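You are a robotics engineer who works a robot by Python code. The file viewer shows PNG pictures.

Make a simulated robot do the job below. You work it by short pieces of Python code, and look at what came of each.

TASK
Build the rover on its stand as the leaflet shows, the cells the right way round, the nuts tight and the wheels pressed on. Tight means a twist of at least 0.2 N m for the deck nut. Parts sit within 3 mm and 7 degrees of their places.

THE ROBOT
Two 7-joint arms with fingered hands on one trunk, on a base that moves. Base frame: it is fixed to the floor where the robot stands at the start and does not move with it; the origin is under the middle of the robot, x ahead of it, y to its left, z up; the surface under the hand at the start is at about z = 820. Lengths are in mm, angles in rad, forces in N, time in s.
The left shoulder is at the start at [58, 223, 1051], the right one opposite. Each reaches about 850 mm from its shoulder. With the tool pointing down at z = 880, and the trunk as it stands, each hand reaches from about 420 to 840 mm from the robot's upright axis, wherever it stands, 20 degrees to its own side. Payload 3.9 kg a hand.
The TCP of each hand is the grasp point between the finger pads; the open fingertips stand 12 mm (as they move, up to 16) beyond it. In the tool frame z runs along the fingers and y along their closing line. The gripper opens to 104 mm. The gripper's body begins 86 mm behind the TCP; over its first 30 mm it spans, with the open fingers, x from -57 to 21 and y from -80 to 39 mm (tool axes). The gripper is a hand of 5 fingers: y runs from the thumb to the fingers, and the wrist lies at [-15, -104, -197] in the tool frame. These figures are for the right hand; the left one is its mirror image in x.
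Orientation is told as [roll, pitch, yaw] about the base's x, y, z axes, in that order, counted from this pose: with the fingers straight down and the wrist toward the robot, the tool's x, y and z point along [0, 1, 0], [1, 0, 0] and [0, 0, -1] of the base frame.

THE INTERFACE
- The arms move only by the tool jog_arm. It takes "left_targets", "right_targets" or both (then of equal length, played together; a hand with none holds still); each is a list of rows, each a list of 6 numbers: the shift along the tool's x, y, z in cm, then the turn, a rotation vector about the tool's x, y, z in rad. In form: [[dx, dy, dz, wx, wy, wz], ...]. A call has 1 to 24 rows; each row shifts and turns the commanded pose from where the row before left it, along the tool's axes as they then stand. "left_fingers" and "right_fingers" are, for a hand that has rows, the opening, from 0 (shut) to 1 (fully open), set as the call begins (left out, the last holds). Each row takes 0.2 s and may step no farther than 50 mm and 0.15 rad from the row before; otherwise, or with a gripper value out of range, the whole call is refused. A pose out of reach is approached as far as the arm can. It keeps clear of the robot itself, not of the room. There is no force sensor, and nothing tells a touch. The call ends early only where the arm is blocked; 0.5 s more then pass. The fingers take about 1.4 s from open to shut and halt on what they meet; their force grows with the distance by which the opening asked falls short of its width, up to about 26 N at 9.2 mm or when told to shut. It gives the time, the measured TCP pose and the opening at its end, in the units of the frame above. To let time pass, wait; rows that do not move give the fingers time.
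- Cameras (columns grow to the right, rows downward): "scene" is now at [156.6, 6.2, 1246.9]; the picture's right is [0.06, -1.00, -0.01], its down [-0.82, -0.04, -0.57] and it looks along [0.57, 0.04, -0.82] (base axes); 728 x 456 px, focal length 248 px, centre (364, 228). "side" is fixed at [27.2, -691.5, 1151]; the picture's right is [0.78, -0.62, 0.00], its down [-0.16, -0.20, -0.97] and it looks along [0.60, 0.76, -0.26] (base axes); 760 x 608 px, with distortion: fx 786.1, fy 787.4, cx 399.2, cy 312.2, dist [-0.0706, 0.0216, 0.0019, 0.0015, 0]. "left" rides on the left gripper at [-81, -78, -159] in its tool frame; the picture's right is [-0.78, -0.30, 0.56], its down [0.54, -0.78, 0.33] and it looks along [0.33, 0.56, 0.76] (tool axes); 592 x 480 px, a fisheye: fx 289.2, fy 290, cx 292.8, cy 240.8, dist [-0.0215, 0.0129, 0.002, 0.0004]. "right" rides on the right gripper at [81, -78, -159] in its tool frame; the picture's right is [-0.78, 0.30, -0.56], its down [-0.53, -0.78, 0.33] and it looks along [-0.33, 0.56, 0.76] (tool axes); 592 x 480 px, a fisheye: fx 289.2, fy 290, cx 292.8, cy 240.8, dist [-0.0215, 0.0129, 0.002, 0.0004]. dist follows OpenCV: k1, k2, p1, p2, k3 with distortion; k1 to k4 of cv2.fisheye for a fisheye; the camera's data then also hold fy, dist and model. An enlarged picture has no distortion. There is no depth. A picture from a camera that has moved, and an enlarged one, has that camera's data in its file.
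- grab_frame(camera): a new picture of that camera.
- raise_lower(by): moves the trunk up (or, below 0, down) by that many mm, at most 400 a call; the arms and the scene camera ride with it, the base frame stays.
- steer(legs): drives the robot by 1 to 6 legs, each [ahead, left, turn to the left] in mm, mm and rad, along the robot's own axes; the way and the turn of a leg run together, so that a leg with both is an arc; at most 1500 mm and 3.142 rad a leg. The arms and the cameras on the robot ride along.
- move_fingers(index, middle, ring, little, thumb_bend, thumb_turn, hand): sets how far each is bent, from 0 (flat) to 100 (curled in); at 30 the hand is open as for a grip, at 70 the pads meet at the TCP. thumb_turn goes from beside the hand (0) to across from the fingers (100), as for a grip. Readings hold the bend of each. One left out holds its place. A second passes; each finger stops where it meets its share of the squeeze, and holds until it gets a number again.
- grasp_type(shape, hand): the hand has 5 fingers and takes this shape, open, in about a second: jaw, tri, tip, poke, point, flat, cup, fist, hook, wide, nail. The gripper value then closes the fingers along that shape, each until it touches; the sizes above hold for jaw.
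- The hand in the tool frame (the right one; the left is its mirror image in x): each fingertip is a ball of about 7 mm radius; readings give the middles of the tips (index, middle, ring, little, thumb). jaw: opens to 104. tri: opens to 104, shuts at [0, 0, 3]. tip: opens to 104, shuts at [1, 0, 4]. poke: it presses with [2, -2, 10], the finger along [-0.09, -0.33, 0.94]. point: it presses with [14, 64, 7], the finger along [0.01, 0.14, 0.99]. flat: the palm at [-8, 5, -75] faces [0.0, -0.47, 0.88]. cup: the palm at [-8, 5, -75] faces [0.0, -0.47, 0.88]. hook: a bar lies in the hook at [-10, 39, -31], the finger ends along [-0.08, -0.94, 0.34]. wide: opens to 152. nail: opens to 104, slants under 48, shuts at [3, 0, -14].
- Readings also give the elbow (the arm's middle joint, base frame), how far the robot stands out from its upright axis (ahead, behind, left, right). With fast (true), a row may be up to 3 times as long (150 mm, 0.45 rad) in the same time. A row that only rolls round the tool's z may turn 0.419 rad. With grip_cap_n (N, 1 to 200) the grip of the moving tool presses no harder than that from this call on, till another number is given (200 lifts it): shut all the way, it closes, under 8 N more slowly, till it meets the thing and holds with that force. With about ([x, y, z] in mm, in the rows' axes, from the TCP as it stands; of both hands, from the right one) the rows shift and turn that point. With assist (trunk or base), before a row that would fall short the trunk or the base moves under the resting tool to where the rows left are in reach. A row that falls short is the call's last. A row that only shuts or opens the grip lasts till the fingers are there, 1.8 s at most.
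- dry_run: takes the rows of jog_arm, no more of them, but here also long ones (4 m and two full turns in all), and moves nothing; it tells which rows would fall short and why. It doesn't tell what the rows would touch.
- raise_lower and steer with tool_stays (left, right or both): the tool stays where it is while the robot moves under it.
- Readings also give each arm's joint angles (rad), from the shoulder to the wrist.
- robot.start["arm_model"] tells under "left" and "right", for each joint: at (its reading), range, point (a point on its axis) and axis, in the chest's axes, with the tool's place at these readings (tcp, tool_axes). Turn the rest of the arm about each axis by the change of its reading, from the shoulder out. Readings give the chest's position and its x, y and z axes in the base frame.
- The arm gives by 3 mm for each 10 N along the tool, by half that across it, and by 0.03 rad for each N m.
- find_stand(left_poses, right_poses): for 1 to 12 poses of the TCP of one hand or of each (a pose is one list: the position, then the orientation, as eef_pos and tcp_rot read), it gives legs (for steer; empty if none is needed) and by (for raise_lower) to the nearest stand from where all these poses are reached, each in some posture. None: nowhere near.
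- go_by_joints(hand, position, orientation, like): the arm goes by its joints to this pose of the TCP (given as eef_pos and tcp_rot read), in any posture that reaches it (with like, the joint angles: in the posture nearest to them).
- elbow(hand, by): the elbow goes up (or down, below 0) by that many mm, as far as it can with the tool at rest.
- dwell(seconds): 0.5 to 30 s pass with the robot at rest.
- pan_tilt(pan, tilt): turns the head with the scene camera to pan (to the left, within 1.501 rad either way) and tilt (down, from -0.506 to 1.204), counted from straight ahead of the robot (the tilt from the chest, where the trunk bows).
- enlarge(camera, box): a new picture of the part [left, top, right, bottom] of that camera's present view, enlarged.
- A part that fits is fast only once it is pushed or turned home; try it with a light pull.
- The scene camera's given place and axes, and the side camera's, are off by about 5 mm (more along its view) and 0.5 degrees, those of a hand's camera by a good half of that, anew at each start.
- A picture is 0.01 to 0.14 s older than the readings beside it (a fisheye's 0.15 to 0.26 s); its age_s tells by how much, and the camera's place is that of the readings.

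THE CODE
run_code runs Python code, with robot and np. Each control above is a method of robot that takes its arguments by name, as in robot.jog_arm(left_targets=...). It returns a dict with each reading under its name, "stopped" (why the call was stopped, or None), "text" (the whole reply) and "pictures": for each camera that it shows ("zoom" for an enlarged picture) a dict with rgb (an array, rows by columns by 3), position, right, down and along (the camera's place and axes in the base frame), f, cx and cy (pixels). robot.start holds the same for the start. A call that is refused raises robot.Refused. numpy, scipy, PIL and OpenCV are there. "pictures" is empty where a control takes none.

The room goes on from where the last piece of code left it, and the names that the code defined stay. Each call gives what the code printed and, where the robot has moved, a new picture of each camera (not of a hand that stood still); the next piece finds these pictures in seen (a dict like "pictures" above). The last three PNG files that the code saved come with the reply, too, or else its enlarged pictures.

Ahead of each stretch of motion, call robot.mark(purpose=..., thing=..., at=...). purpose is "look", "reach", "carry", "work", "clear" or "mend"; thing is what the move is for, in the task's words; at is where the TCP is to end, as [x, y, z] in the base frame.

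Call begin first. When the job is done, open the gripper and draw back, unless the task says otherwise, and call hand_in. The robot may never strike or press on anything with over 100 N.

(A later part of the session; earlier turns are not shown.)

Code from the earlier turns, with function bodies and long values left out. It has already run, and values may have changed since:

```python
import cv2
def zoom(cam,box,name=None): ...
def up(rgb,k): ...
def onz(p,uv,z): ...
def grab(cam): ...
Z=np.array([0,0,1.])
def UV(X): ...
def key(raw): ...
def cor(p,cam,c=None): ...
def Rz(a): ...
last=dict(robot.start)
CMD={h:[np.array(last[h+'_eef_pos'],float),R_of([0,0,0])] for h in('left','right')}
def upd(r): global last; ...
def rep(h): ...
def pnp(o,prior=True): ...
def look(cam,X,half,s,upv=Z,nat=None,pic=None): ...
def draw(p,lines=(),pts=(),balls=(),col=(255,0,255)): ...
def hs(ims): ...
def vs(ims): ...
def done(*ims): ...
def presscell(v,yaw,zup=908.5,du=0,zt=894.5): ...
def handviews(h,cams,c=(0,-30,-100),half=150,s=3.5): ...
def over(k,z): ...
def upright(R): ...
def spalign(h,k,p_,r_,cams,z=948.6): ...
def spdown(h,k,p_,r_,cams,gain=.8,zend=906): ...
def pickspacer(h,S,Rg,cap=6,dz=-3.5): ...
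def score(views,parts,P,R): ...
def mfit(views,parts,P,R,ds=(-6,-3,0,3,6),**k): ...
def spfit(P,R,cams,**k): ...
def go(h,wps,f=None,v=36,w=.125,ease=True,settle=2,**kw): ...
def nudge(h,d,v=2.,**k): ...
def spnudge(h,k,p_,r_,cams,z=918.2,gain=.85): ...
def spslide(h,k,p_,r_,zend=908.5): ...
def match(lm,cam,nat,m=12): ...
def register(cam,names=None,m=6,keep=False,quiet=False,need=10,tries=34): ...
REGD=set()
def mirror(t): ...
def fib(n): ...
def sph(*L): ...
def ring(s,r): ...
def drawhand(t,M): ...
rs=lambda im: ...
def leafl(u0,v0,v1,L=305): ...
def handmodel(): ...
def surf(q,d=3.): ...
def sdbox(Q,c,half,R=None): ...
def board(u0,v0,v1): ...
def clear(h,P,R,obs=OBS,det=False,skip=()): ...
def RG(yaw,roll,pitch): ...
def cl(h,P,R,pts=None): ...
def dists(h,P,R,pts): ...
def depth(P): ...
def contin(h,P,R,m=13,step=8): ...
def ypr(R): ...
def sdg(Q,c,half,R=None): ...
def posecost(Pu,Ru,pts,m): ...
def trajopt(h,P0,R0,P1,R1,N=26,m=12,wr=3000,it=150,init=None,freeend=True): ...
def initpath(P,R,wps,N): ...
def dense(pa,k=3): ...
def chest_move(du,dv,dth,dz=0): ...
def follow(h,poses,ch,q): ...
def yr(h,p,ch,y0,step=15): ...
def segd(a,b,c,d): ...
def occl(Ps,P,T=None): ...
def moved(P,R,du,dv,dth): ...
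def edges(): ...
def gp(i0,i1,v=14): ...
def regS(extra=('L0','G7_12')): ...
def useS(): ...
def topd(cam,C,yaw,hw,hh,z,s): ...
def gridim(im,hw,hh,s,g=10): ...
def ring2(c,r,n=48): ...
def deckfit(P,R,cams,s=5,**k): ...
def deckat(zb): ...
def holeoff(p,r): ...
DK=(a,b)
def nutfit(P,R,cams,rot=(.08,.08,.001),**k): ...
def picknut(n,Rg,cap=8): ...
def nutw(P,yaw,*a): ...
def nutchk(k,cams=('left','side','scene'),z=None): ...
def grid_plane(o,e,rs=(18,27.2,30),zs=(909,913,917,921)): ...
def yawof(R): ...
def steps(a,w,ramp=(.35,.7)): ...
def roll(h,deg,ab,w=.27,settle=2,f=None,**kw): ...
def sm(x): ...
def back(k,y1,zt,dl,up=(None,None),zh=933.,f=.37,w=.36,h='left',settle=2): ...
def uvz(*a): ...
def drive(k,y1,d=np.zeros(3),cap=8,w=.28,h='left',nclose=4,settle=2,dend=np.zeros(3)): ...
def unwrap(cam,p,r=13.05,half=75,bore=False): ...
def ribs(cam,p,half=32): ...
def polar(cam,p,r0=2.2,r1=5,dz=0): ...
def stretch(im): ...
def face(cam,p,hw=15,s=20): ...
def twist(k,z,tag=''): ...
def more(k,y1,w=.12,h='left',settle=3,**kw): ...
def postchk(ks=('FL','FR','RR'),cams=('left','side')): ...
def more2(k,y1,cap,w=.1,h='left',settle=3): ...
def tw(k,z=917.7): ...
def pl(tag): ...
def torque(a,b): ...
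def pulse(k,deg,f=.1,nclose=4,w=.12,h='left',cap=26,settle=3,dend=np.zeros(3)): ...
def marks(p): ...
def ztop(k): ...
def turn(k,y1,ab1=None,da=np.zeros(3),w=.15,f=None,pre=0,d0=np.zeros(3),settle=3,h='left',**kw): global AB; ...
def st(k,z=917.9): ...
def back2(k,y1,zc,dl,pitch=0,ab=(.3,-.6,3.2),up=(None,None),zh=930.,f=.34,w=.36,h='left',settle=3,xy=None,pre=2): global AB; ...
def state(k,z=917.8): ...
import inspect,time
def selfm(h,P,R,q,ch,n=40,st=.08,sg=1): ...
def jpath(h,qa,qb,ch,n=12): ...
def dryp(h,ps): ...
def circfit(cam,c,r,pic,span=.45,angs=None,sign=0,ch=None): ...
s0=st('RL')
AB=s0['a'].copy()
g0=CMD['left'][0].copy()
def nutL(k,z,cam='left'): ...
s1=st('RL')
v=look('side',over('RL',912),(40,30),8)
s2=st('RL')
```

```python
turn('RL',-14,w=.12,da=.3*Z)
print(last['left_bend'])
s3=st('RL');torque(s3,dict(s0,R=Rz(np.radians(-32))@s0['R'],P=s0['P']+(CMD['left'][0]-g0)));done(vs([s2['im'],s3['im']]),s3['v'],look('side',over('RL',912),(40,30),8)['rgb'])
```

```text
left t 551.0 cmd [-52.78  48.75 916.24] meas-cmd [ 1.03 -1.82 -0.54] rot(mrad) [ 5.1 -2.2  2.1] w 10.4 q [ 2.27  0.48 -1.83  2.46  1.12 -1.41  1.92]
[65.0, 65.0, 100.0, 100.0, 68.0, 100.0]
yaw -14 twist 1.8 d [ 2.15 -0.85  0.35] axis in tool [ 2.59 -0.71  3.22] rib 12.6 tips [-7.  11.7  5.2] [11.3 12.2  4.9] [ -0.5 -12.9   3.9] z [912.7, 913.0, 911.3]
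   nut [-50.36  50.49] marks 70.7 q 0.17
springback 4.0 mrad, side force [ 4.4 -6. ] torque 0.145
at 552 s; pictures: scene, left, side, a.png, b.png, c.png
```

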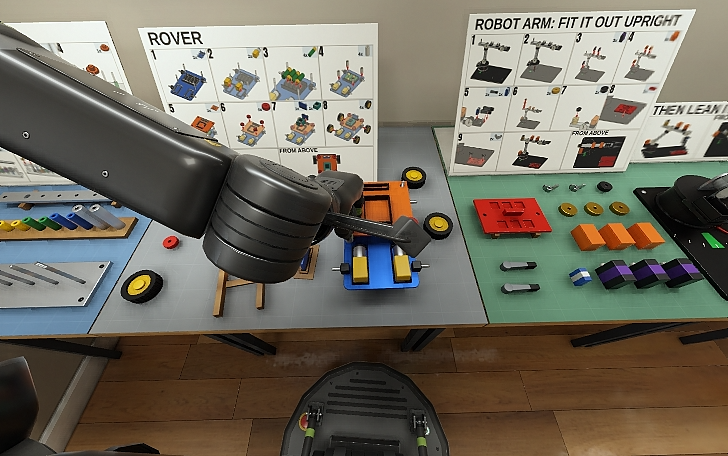

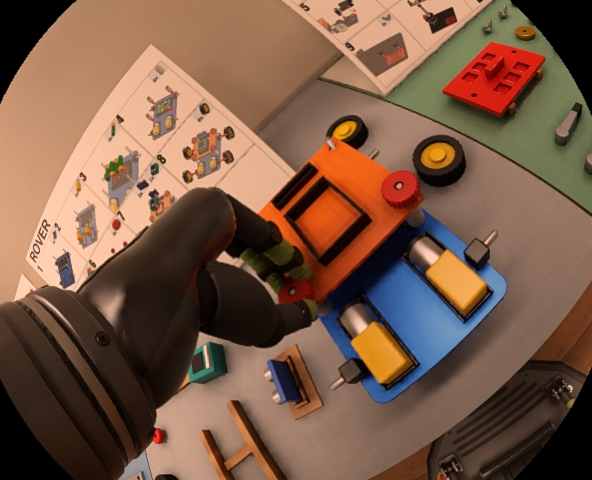

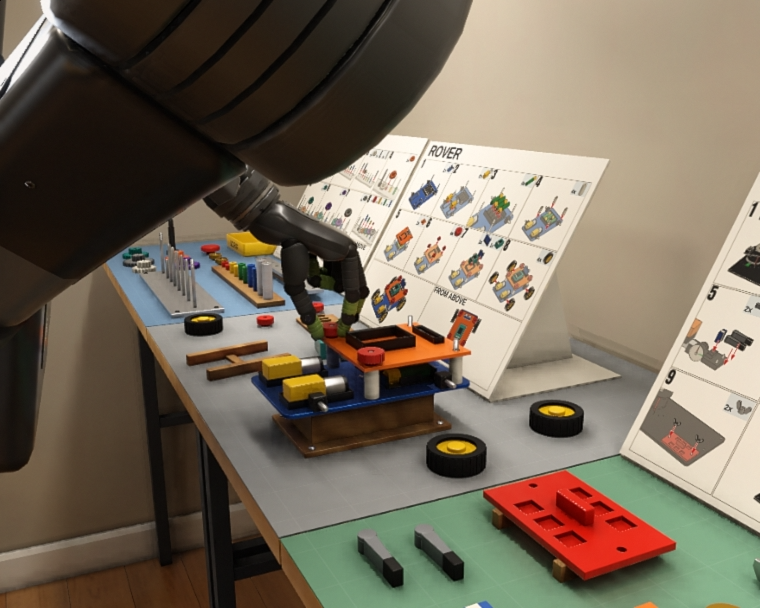

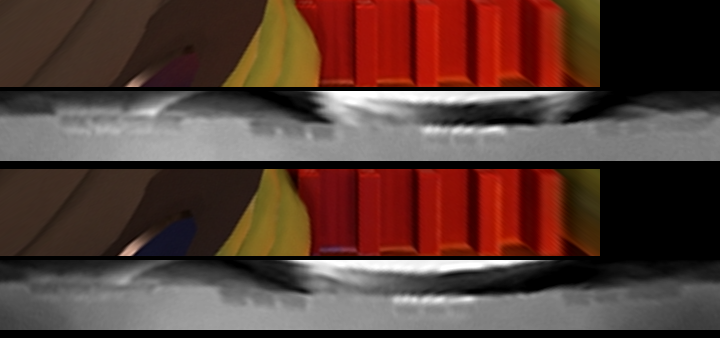

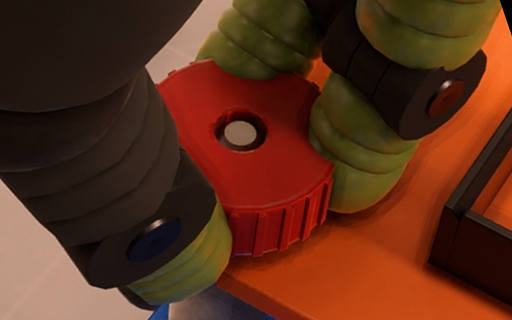

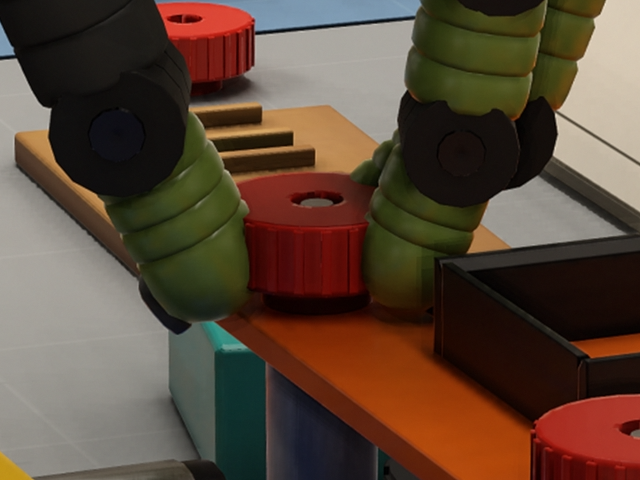

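```python
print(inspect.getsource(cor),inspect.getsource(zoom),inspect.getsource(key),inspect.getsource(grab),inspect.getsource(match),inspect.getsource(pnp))
def depth(k,z=917.9):
    v=look('left',over(k,z-1),(9,9),16);pic=v['src'];im=v['rgb'].astype(float);m=((im[...,2]>.5*im[...,0])&(im[...,1]<.98*im[...,0]+8)&(im[...,2]>55)).astype(np.uint8)
    m=cv2.morphologyEx(m,cv2.MORPH_OPEN,cv2.getStructuringElement(cv2.MORPH_ELLIPSE,(25,25)));n,lb,stt,cen=cv2.connectedComponentsWithStats(m)
    j=1+np.argmin(np.linalg.norm(cen[1:]-[144,144],axis=1));c=np.ravel(onz(v,cen[j],z));c2,r2,e2=circfit('left',c,2.,pic,.35,sign=-1,ch=2)
    o=pic['position'];a=(c2-o)/np.linalg.norm(c2-o);h=a.copy();h[2]=0;t=np.linalg.norm(h)/-a[2];h/=np.linalg.norm(h)
    c1,r1,e1=circfit('left',c2+(z-917.15)*t*h,3.37,pic,.3)
    print(k,'depth %.3f cross %.3f  r %.2f %.2f e %.3f %.3f'%((c1-c2)@h/t,(c1-c2)@np.cross(Z,h),r1,r2,e1,e2));return draw(v,[ring2(c1,r1),ring2(c2,r2)])
ims=[depth(k) for k in('RL','RR','RL','RR')]
done(hs(ims),hs([look('side',over(k,909),(18,11),20)['rgb'] for k in('RL','RR')]))
```

```text
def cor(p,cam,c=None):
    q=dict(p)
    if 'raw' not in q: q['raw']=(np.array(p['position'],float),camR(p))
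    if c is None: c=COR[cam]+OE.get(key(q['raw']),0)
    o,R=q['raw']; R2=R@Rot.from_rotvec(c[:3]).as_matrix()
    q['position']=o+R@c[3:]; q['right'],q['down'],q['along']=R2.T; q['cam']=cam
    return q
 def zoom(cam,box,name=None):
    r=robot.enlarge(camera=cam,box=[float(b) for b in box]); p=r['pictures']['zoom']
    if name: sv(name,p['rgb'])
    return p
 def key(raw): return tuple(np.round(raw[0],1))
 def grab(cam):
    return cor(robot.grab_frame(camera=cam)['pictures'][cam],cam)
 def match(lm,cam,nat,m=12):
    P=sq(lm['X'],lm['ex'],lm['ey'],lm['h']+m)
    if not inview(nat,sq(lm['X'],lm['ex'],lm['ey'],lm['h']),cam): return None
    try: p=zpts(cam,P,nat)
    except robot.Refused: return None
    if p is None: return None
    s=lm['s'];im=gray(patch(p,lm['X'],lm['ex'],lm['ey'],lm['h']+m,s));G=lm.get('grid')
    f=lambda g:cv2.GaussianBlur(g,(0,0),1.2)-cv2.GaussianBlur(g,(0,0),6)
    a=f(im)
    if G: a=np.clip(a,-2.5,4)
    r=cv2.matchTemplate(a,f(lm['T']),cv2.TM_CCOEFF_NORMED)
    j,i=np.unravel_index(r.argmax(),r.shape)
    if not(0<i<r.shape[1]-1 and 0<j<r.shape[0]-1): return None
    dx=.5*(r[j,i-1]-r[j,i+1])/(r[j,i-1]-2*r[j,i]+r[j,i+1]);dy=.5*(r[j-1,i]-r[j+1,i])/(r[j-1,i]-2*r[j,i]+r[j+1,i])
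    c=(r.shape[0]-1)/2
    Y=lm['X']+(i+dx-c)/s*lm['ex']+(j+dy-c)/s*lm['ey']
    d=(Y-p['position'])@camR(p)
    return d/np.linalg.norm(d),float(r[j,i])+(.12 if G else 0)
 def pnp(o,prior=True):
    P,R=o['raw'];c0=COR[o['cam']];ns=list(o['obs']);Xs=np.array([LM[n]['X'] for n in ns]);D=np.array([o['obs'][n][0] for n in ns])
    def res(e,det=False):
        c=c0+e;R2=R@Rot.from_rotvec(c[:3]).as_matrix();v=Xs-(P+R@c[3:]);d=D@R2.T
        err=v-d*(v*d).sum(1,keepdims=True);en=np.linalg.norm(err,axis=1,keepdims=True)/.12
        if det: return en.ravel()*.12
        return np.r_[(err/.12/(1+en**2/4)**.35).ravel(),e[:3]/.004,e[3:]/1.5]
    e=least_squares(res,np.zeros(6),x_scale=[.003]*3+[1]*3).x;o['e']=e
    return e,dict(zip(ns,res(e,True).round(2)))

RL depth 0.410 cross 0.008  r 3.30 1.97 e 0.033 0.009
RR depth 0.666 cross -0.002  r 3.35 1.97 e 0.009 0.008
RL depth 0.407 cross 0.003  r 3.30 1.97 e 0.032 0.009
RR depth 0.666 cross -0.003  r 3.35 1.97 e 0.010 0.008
at 555 s; pictures: a.png, b.png
```

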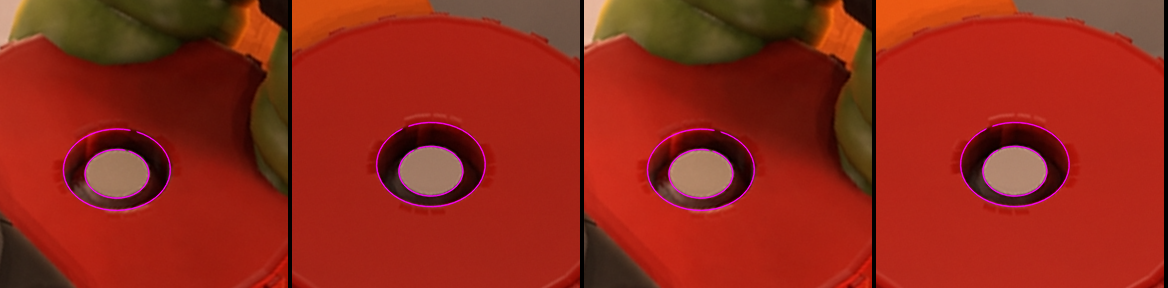

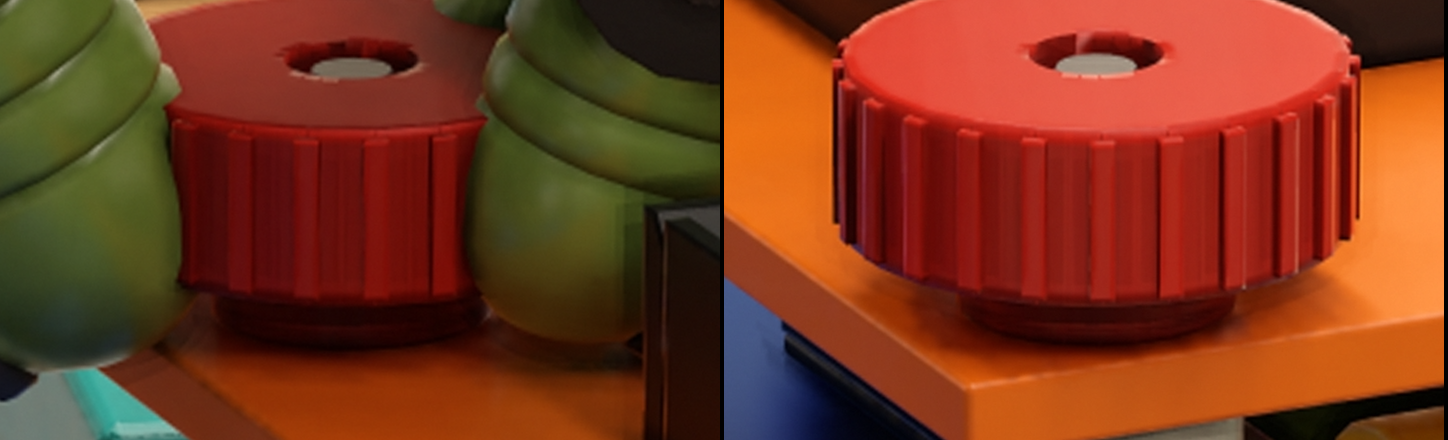

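```python
REGD.clear()
s3=st('RL');torque(s3,dict(s0,R=Rz(np.radians(-32))@s0['R'],P=s0['P']+(CMD['left'][0]-g0)));print(UV(s3['P']));done(vs([s2['im'],s3['im']]))
```

```text
yaw -14 twist 2.1 d [ 2.13 -0.73  0.1 ] axis in tool [2.46 1.81 3.25] rib 12.4 tips [-7.  11.7  5.2] [11.3 12.2  4.9] [ -0.5 -12.9   3.9] z [912.5, 912.8, 911.0]
   nut [-47.97  49.88] marks 78.5 q 0.15
springback 4.3 mrad, side force [ 4.3 -5.2] torque 0.165
[-50.65  48.02 916.34]
at 559 s; pictures: a.png
```

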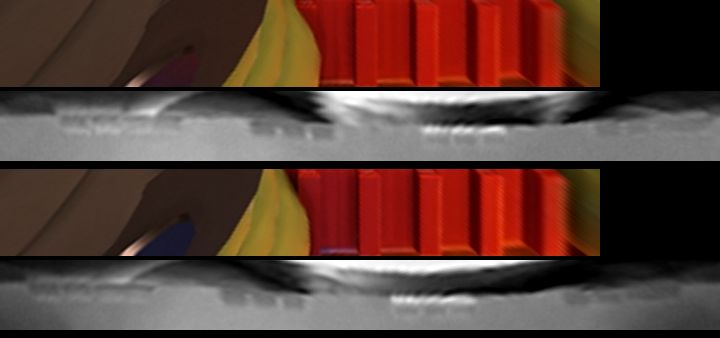

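```python
turn('RL',-38,w=.12,da=.8*Z)
print(last['left_bend'])
s4=st('RL');torque(s4,dict(s0,R=Rz(np.radians(-56))@s0['R'],P=s0['P']+(CMD['left'][0]-g0)));done(vs([s3['im'],s4['im']]),s4['v'],look('side',over('RL',912),(40,30),8)['rgb'])
```

```text
left t 563.5 cmd [-52.62  50.68 917.04] meas-cmd [ 0.69 -0.51 -0.44] rot(mrad) [-0.3  0.3  2.3] w 11.1 q [ 2.27  0.7  -1.87  2.47  1.09 -1.04  1.41]
[64.0, 66.0, 100.0, 100.0, 68.0, 100.0]
yaw -38 twist 3.1 d [ 2.36 -0.19  0.28] axis in tool [2.42 0.14 4.04] rib 5.6 tips [-6.3 12.   4.3] [10.4 11.6  4.9] [ -1.1 -13.    3.7] z [914.4, 913.6, 912.2]
   nut [-48.33  52.01] marks 58.0 q 0.38
springback 5.3 mrad, side force [ 5.8 -1.6] torque 0.188
at 564 s; pictures: scene, left, side, a.png, b.png, c.png
```

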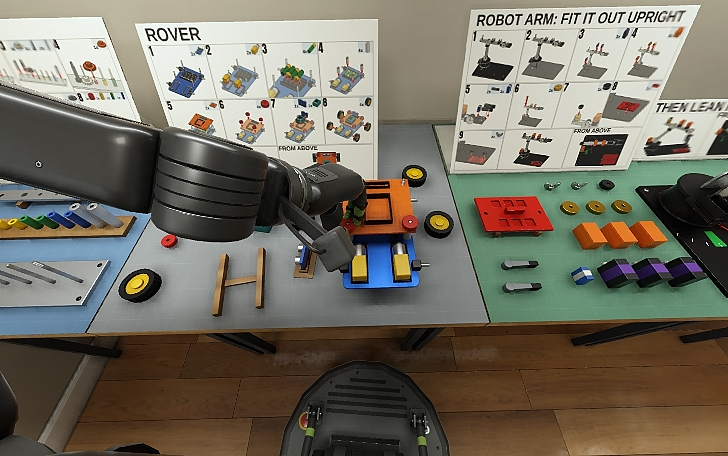

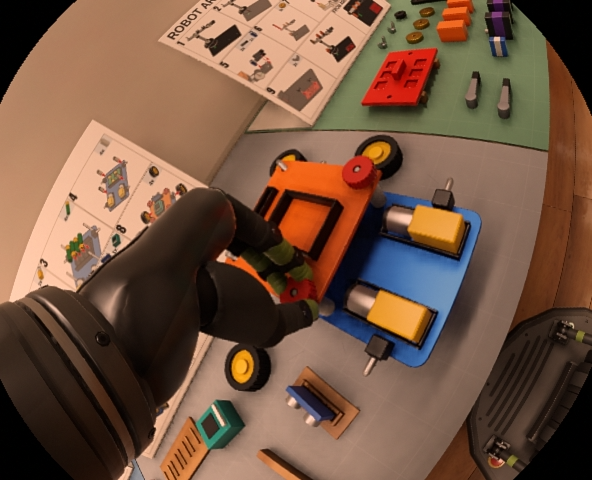

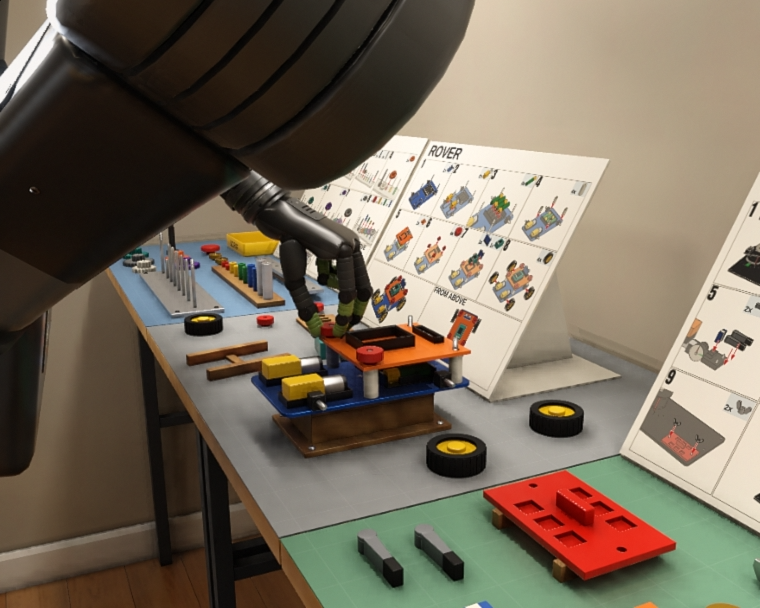

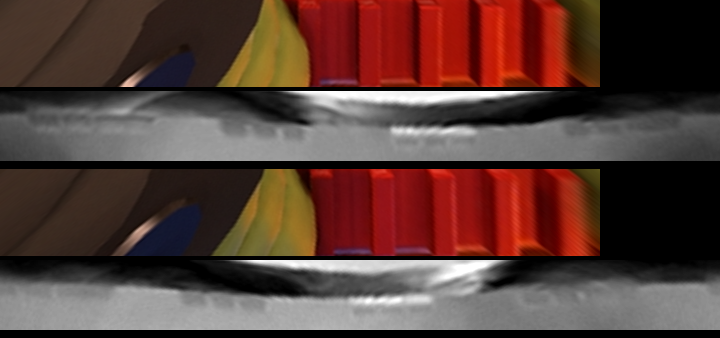

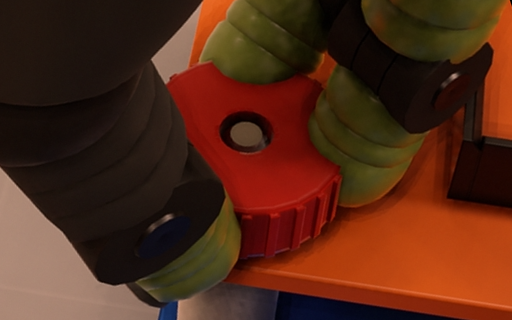

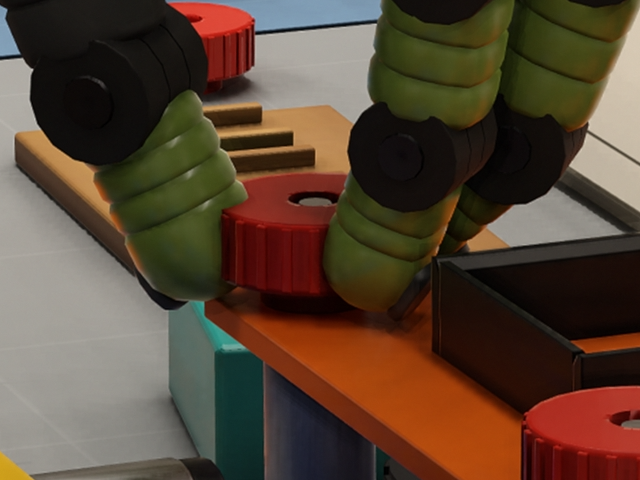

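```python
turn('RL',-62,w=.12,da=.0*Z)
print(last['left_bend'])
s5=st('RL');torque(s5,dict(s0,R=Rz(np.radians(-80))@s0['R'],P=s0['P']+(CMD['left'][0]-g0)));done(vs([s4['im'],s5['im']]),s5['v'],look('side',over('RL',912),(40,30),8)['rgb'])
```

```text
left t 565.7 cmd [-51.69  52.37 917.04] meas-cmd [-0.7  -0.05 -2.64] rot(mrad) [7.4 1.1 2.5] w 9.9 q [ 2.25  0.82 -1.93  2.36  1.37 -0.71  0.71]
[66.0, 66.0, 100.0, 100.0, 68.0, 100.0]
yaw -62 twist 1.3 d [ 1.68 -0.09 -0.23] axis in tool [ 1.34 -0.45  3.48] rib 10.7 tips [-6.7 10.4  5.1] [10.5 10.8  6. ] [ -1.1 -13.    3.7] z [912.9, 911.9, 911.8]
   nut [-48.88  52.97] marks 42.4 q 0.38
springback 3.4 mrad, side force [ 1.3 -1. ] torque 0.117
at 567 s; pictures: scene, left, side, a.png, b.png, c.png
```

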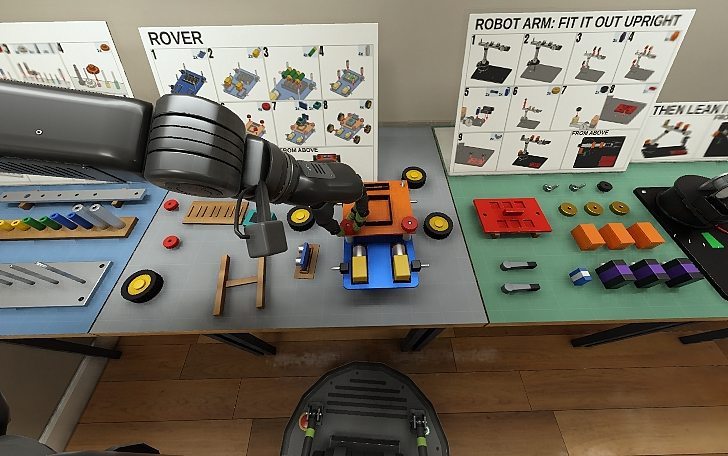

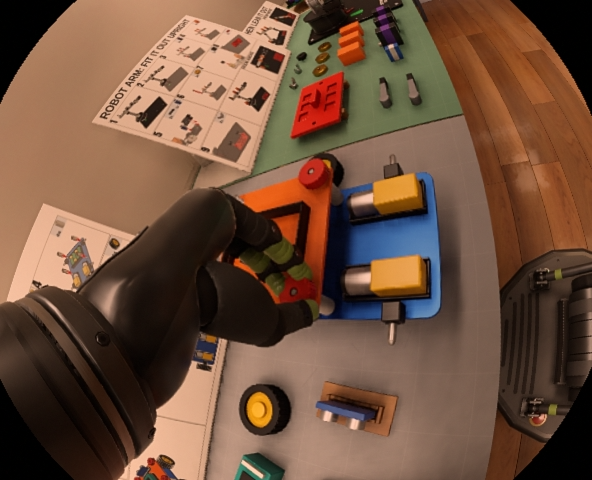

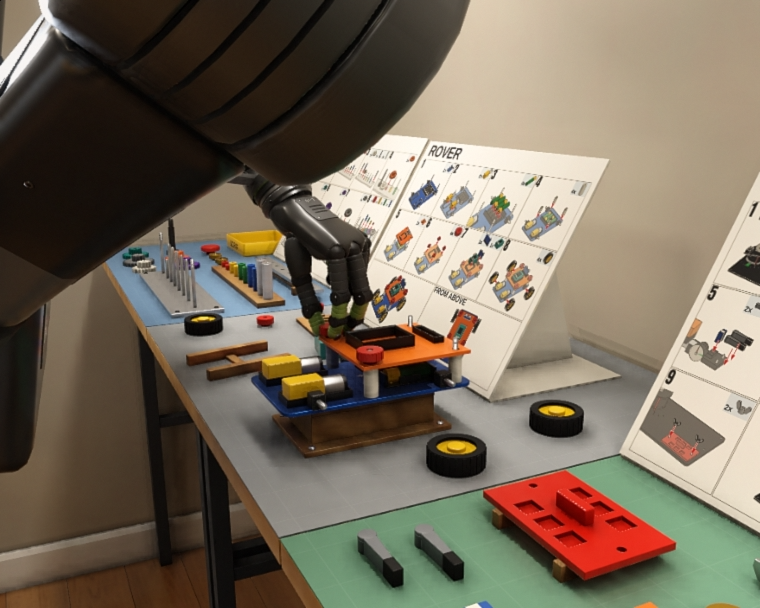

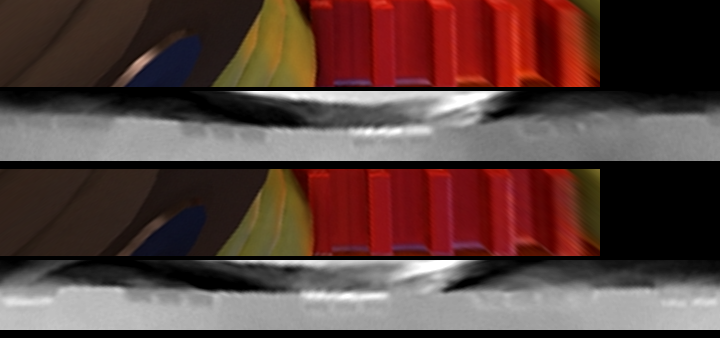

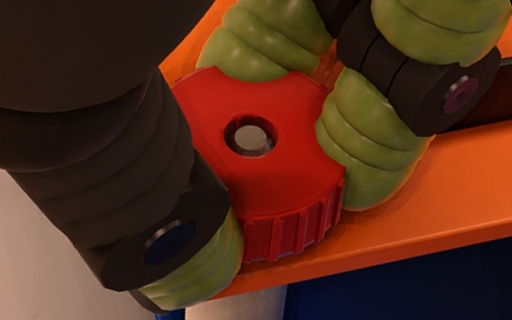

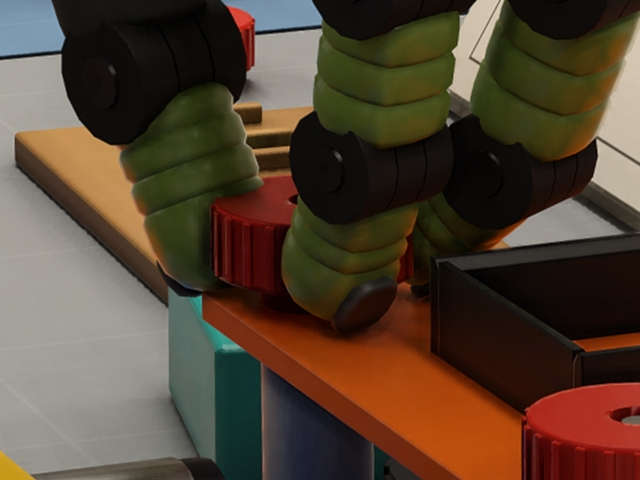

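```python
ims=[depth(k) for k in('RL','RR','RL')]
for i in range(2):
    REGD.clear();s5=st('RL');torque(s5,dict(s0,R=Rz(np.radians(-80))@s0['R'],P=s0['P']+(CMD['left'][0]-g0)))
done(hs([up(i,2) for i in ims]),look('left',over('RL',910),(24,18),24)['rgb'],hs([look('side',over(k,907),(20,13),18)['rgb'] for k in('RL','RR')]))
```

```text
RL depth 0.340 cross 0.025  r 3.37 2.00 e 0.017 0.012
RR depth 0.678 cross 0.001  r 3.41 2.01 e 0.018 0.012
RL depth 0.342 cross 0.023  r 3.37 2.00 e 0.018 0.013
yaw -62 twist -1.7 d [ 1.88 -0.97 -0.46] axis in tool [2.31 1.54 3.44] rib 9.4 tips [-6.7 10.4  5.1] [10.5 10.8  6. ] [ -1.1 -13.    3.7] z [912.6, 911.7, 911.5]
   nut [-46.9  50.8] marks 35.5 q 0.35
springback 0.4 mrad, side force [ 2.6 -6.8] torque 0.033
yaw -62 twist -1.8 d [ 1.91 -1.01 -0.41] axis in tool [2.34 1.57 3.49] rib 9.3 tips [-6.7 10.4  5.1] [10.5 10.8  6. ] [ -1.1 -13.    3.7] z [912.7, 911.7, 911.6]
   nut [-46.84  50.74] marks 35.3 q 0.35
springback 0.3 mrad, side force [ 2.8 -7.1] torque 0.030
at 569 s; pictures: a.png, b.png, c.png
```

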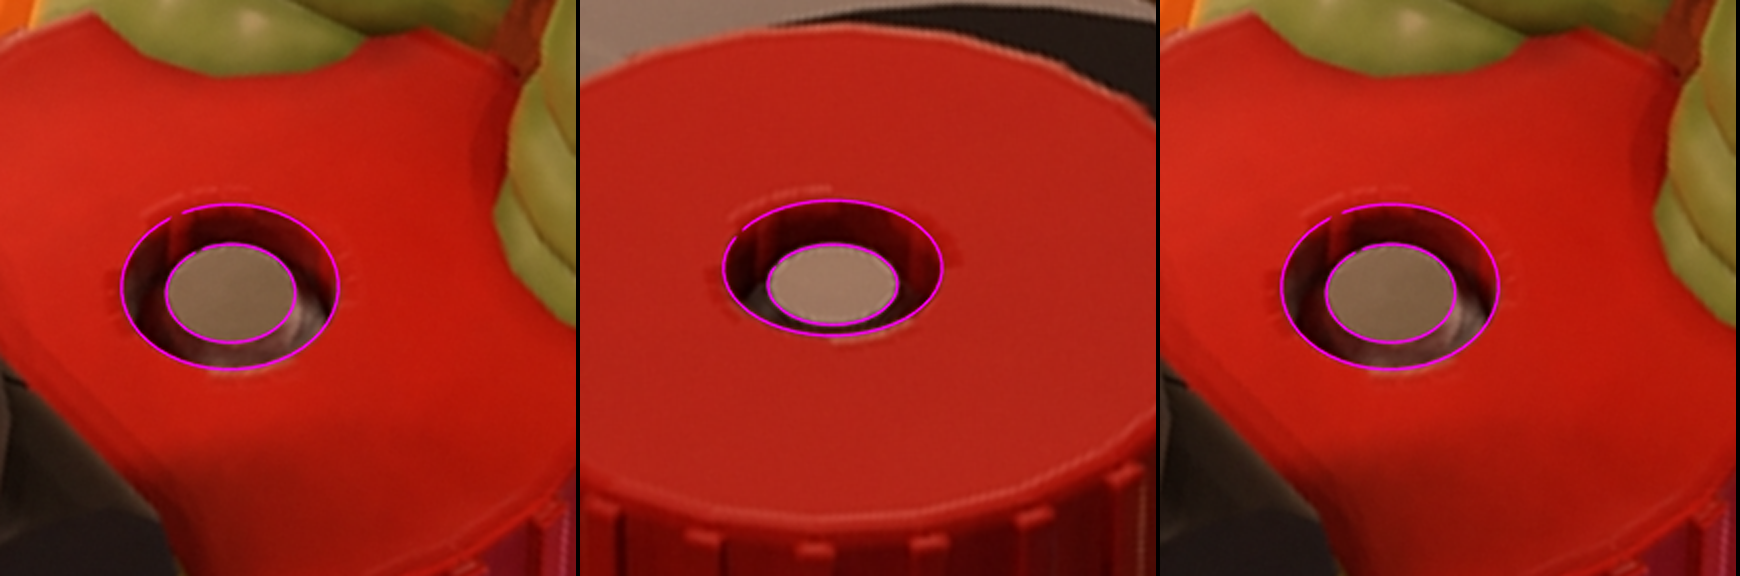

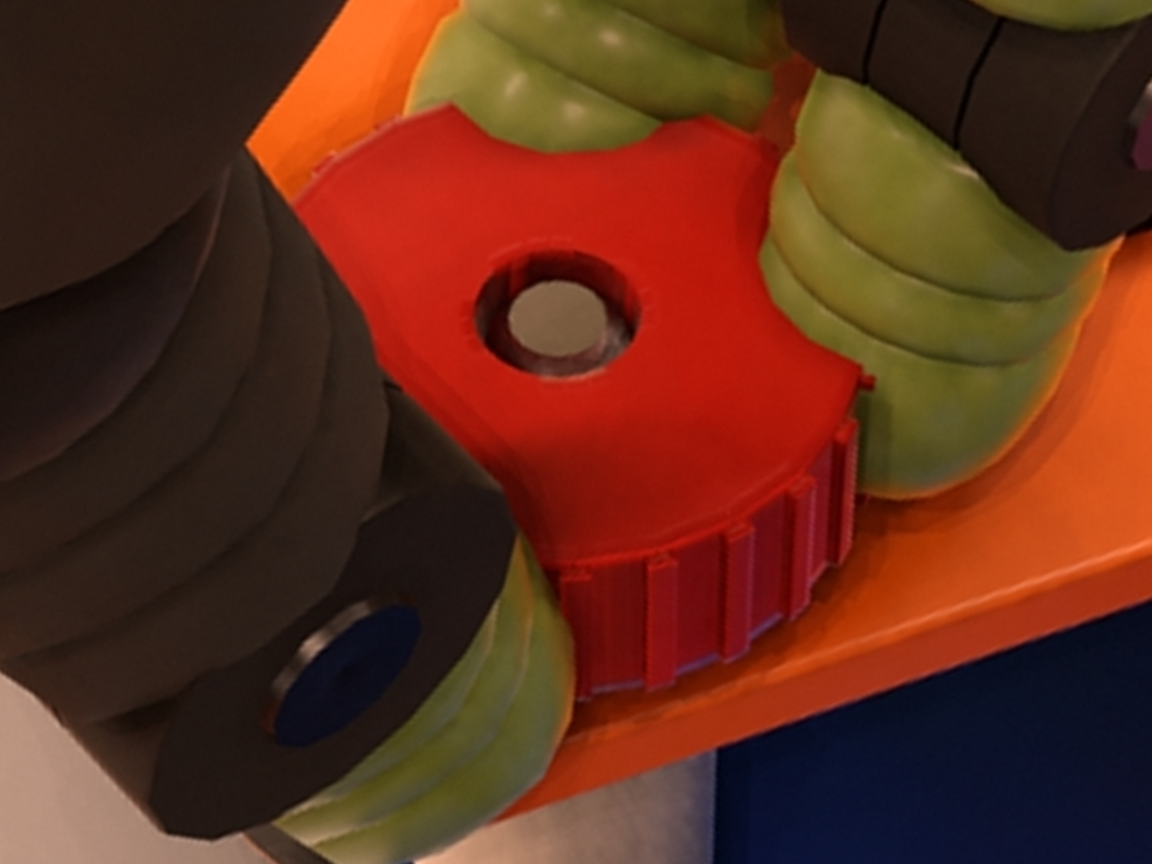

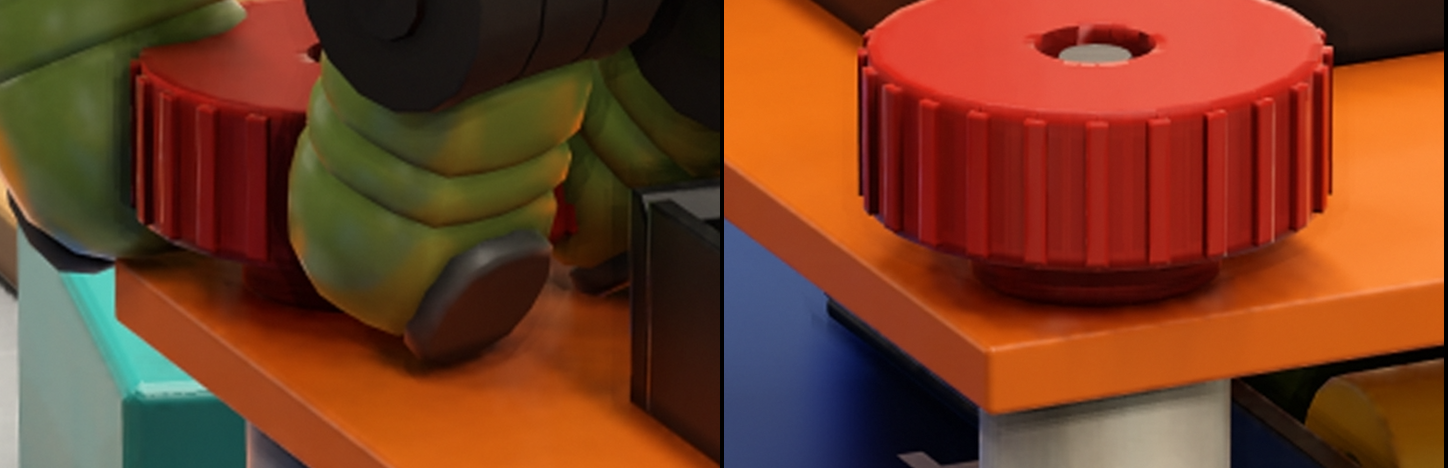

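```python
r=upd(robot.move_fingers(index=60.5,middle=60.5,thumb_bend=57,hand='left'));rep('left');print(last['left_bend'])
REGD.clear();s6=st('RL');torque(s5,s6)
ims=[depth(k) for k in('RL','RR')]
done(vs([s5['im'],s6['im'],hs(ims)]),s6['v'],hs([look('side',over(k,909),(26,18),14)['rgb'] for k in('RL','RR')]))
```

```text
left t 570.0 cmd [-51.69  52.37 917.04] meas-cmd [ 0.24  0.77 -3.84] rot(mrad) [ 3.9  1.4 -0.7] w 32.3 q [ 2.25  0.83 -1.93  2.36  1.37 -0.7   0.7 ]
[60.0, 60.0, 100.0, 100.0, 56.0, 100.0]
no tip
yaw -62 twist -1.2 d [ 1.75  0.69 -1.29] axis in tool [0.97 3.57 2.83] rib 9.1 tips [-6.2 20.5  4. ] [10.8 20.   3.7] [  0.  -26.5   3.7] z [914.0, 914.1, 909.3]
   nut [-47.3   50.11] marks 84.8 q 0.31
springback -0.6 mrad, side force [  1.1 -11.3] torque 0.011
Traceback (most recent call last):
  File "code213", line 3, in <module>
    ims=[depth(k) for k in('RL','RR')]
         ~~~~~^^^
  File "code208", line 5, in depth
    j=1+np.argmin(np.linalg.norm(cen[1:]-[144,144],axis=1));c=np.ravel(onz(v,cen[j],z));c2,r2,e2=circfit('left',c,2.,pic,.35,sign=-1,ch=2)
        ~~~~~~~~~^^^^^^^^^^^^^^^^^^^^^^^^^^^^^^^^^^^^^^^^^^
ValueError: attempt to get argmin of an empty sequence
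at 570 s; pictures: scene, left, side, 5885_zoom.png, 5886_zoom.png, 5887_zoom.png
```

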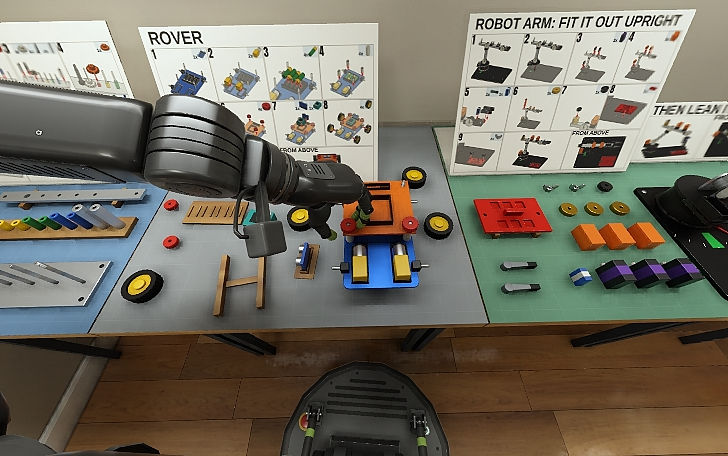

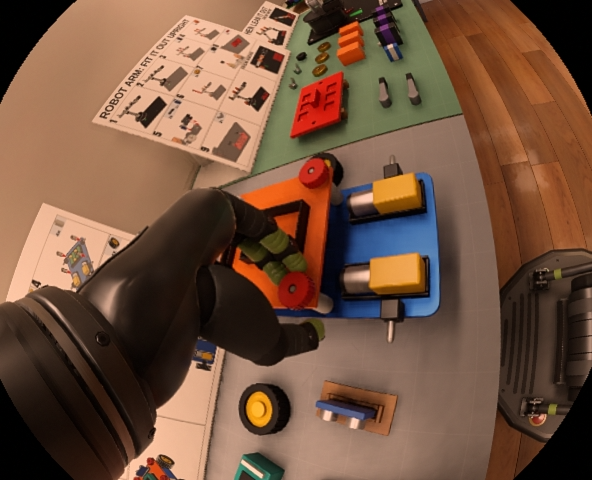

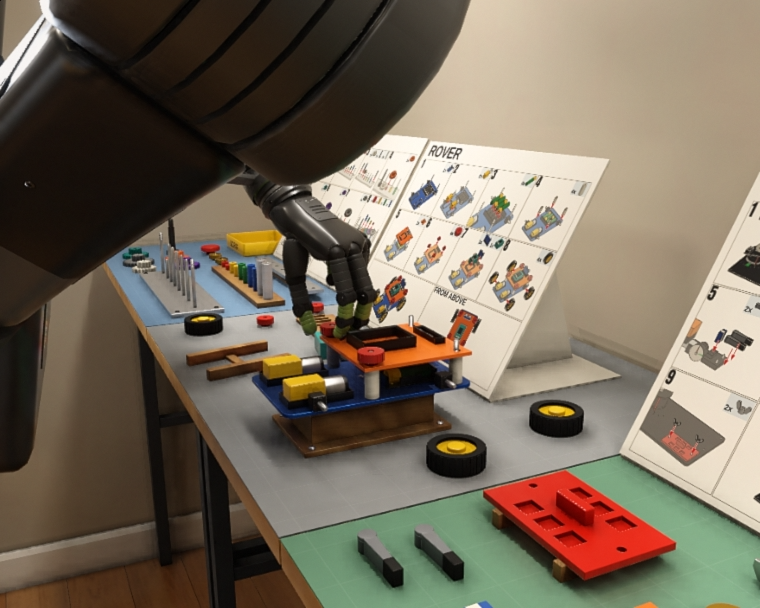

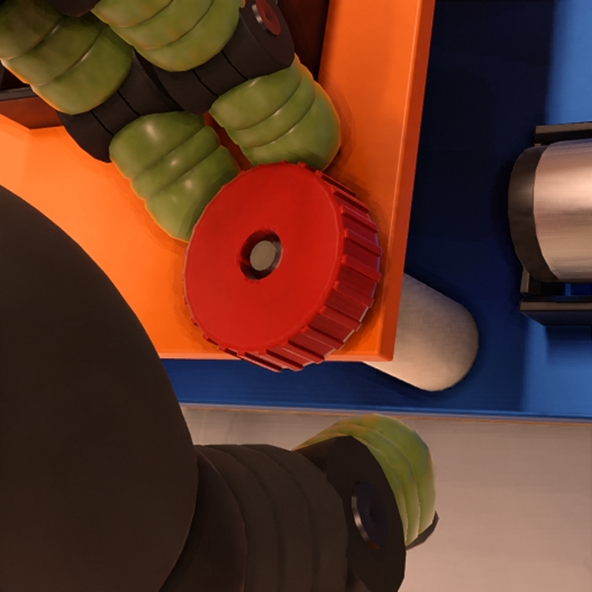

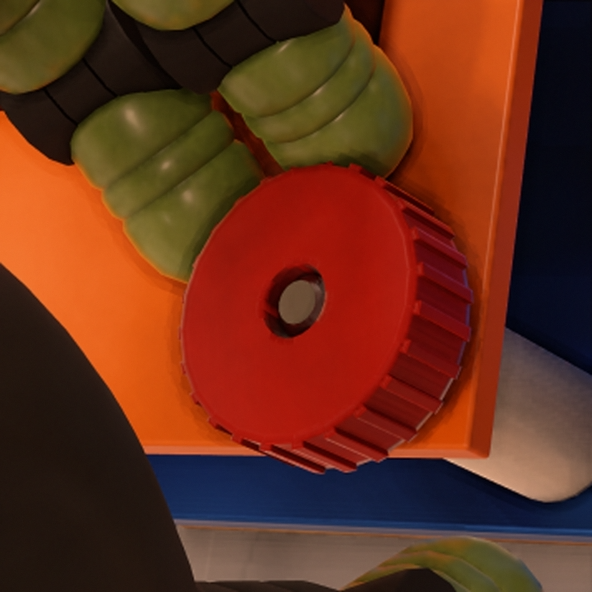

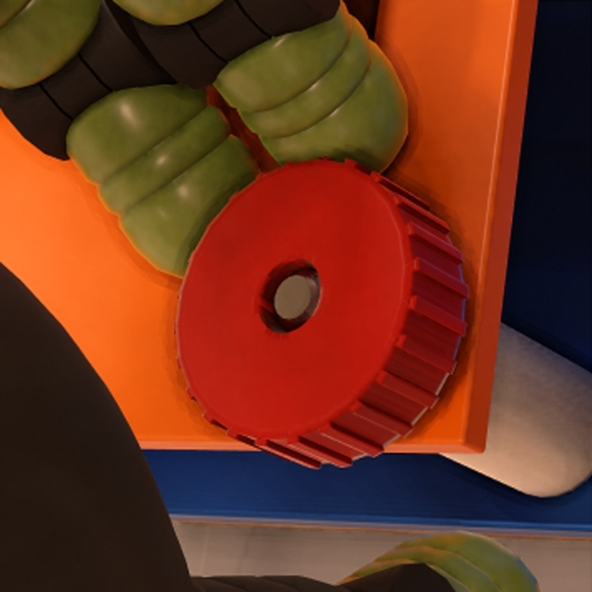

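```python
def tipuv(v):
    im=cv2.GaussianBlur(v['rgb'].astype(np.float32),(0,0),2);m=((im[...,1]>.58*im[...,0])&(im[...,2]>.6*im[...,1])&(im[...,1]>35)).astype(np.uint8)
    m=cv2.morphologyEx(m,cv2.MORPH_OPEN,cv2.getStructuringElement(cv2.MORPH_ELLIPSE,(29,29)));n,lb,stt,cen=cv2.connectedComponentsWithStats(m)
    return None if n<2 else cen[1+np.argmin(np.linalg.norm(cen[1:]-[144,144],axis=1))]
def nutL(k,z,cam='left'):
    v=look(cam,over(k,z-1),(9,9),16);t=tipuv(v)
    if t is None: print('no tip');return over(k,z)
    c2,r2,e2=circfit(cam,np.ravel(onz(v,t,917.1)),2.,v['src'],.35,sign=-1,ch=2)
    if abs(r2-2)>.12 or e2>.04: print('tip fit doubtful',r2,e2)
    return np.array([c2[0],c2[1],z])
def depth(k,z=917.7):
    v=look('left',over(k,z-1),(9,9),16);pic=v['src'];c2,r2,e2=circfit('left',np.ravel(onz(v,tipuv(v),z)),2.,pic,.35,sign=-1,ch=2)
    o=pic['position'];a=(c2-o)/np.linalg.norm(c2-o);h=a.copy();h[2]=0;t=np.linalg.norm(h)/-a[2];h/=np.linalg.norm(h)
    c1,r1,e1=circfit('left',c2+(z-917.15)*t*h,3.37,pic,.3)
    print(k,'depth %.3f cross %.3f  r %.2f %.2f e %.3f %.3f tan %.2f'%((c1-c2)@h/t,(c1-c2)@np.cross(Z,h),r1,r2,e1,e2,t));return draw(v,[ring2(c1,r1),ring2(c2,r2)])
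ims=[depth(k) for k in('RL','RR')]
s6=st('RL'); print(DK)
done(vs([s5['im'],s6['im'],hs(ims)]),hs([look('side',over(k,909),(26,18),14)['rgb'] for k in('RL','RR')]))
```

```text
RL depth 0.553 cross 0.010  r 3.37 1.98 e 0.014 0.011 tan 0.86
RR depth 0.702 cross -0.007  r 3.37 1.99 e 0.012 0.012 tan 1.28
yaw -62 twist -1.2 d [ 1.75  0.69 -1.29] axis in tool [1.5  3.45 2.81] rib 11.5 tips [-6.2 20.5  4. ] [10.8 20.   3.7] [  0.  -26.5   3.7] z [914.0, 914.1, 909.3]
   nut [-46.89  50.46] marks 27.6 q 0.16
(array([509.46, -73.69, 904.95]), array([[ 0.98,  0.21,  0.  ],
       [-0.21,  0.98, -0.  ],
       [-0.  ,  0.  ,  1.  ]]))
at 570 s; pictures: a.png, b.png
```

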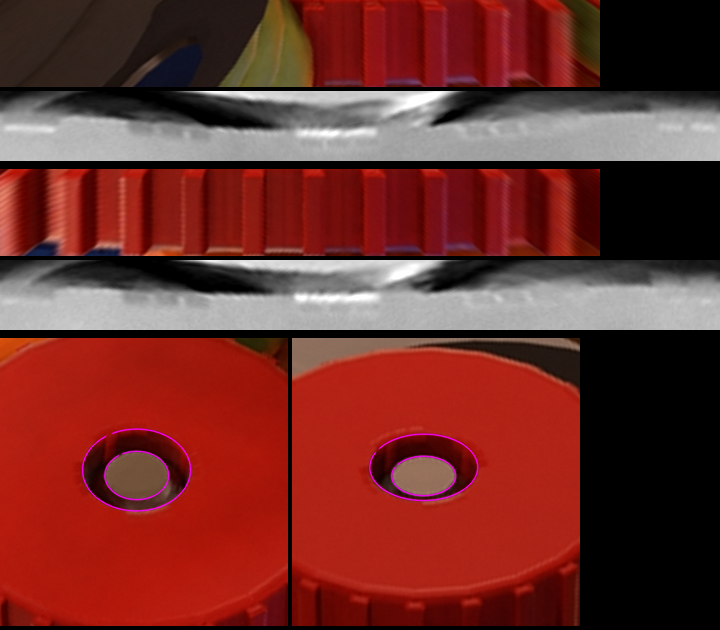

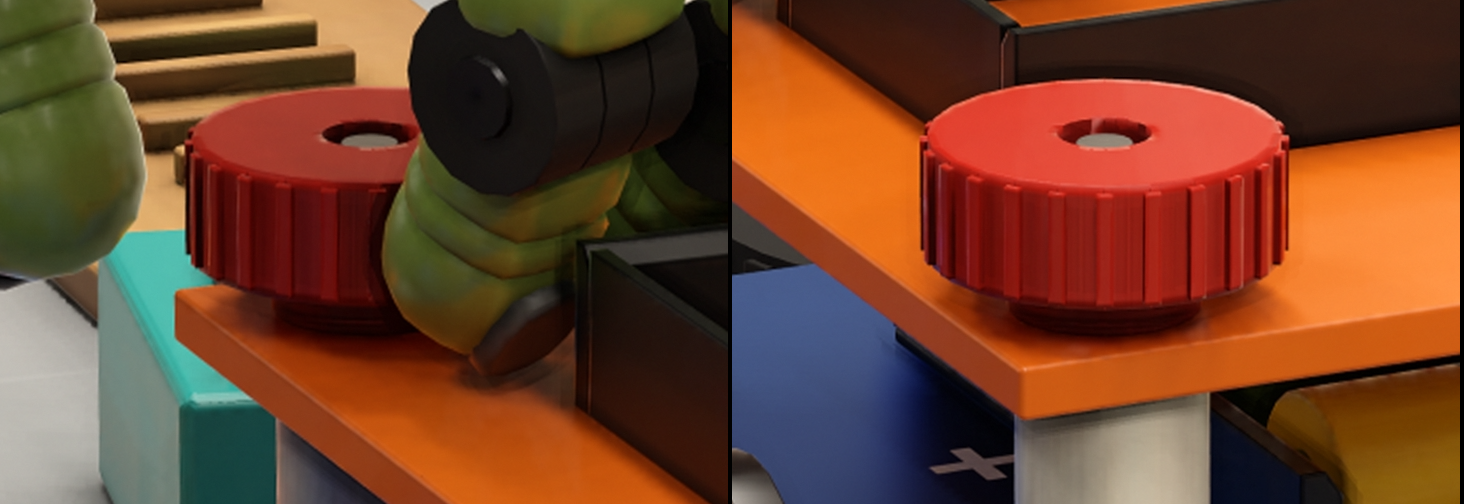

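```python
print(AB);g0=CMD['left'][0].copy()
turn('RL',-80,ab1=(0.6,0.7,AB[2]),pre=5,d0=1.0*Z,f=0.,grip_cap_n=17,w=.12)
print(last['left_bend'])
s7=st('RL');torque(s7,dict(s6,R=Rz(np.radians(-18))@s6['R'],P=s6['P']+(CMD['left'][0]-g0)));done(vs([s6['im'],s7['im']]),s7['v'],look('side',over('RL',912),(40,30),8)['rgb'])
```

```text
[1.71 3.81 4.98]
left t 572.6 cmd [-48.95  50.45 918.37] meas-cmd [-0.58  0.43 -2.87] rot(mrad) [-4.   5.8  0.6] w 17.9 q [ 2.15  0.85 -1.86  2.23  1.8  -0.67  0.02]
[64.0, 65.0, 100.0, 100.0, 63.0, 100.0]
yaw -80 twist 0.5 d [ 1.78  0.22 -0.59] axis in tool [0.26 0.48 4.56] rib 7.5 tips [-8.9 13.7  4.4] [ 9.5 16.1  3.2] [ -2.8 -16.1   3.3] z [915.0, 916.3, 912.8]
   nut [-46.8   49.74] marks 79.4 q 0.36
springback 1.7 mrad, side force [ 0.2 -3.1] torque 0.057
at 573 s; pictures: scene, left, side, a.png, b.png, c.png
```

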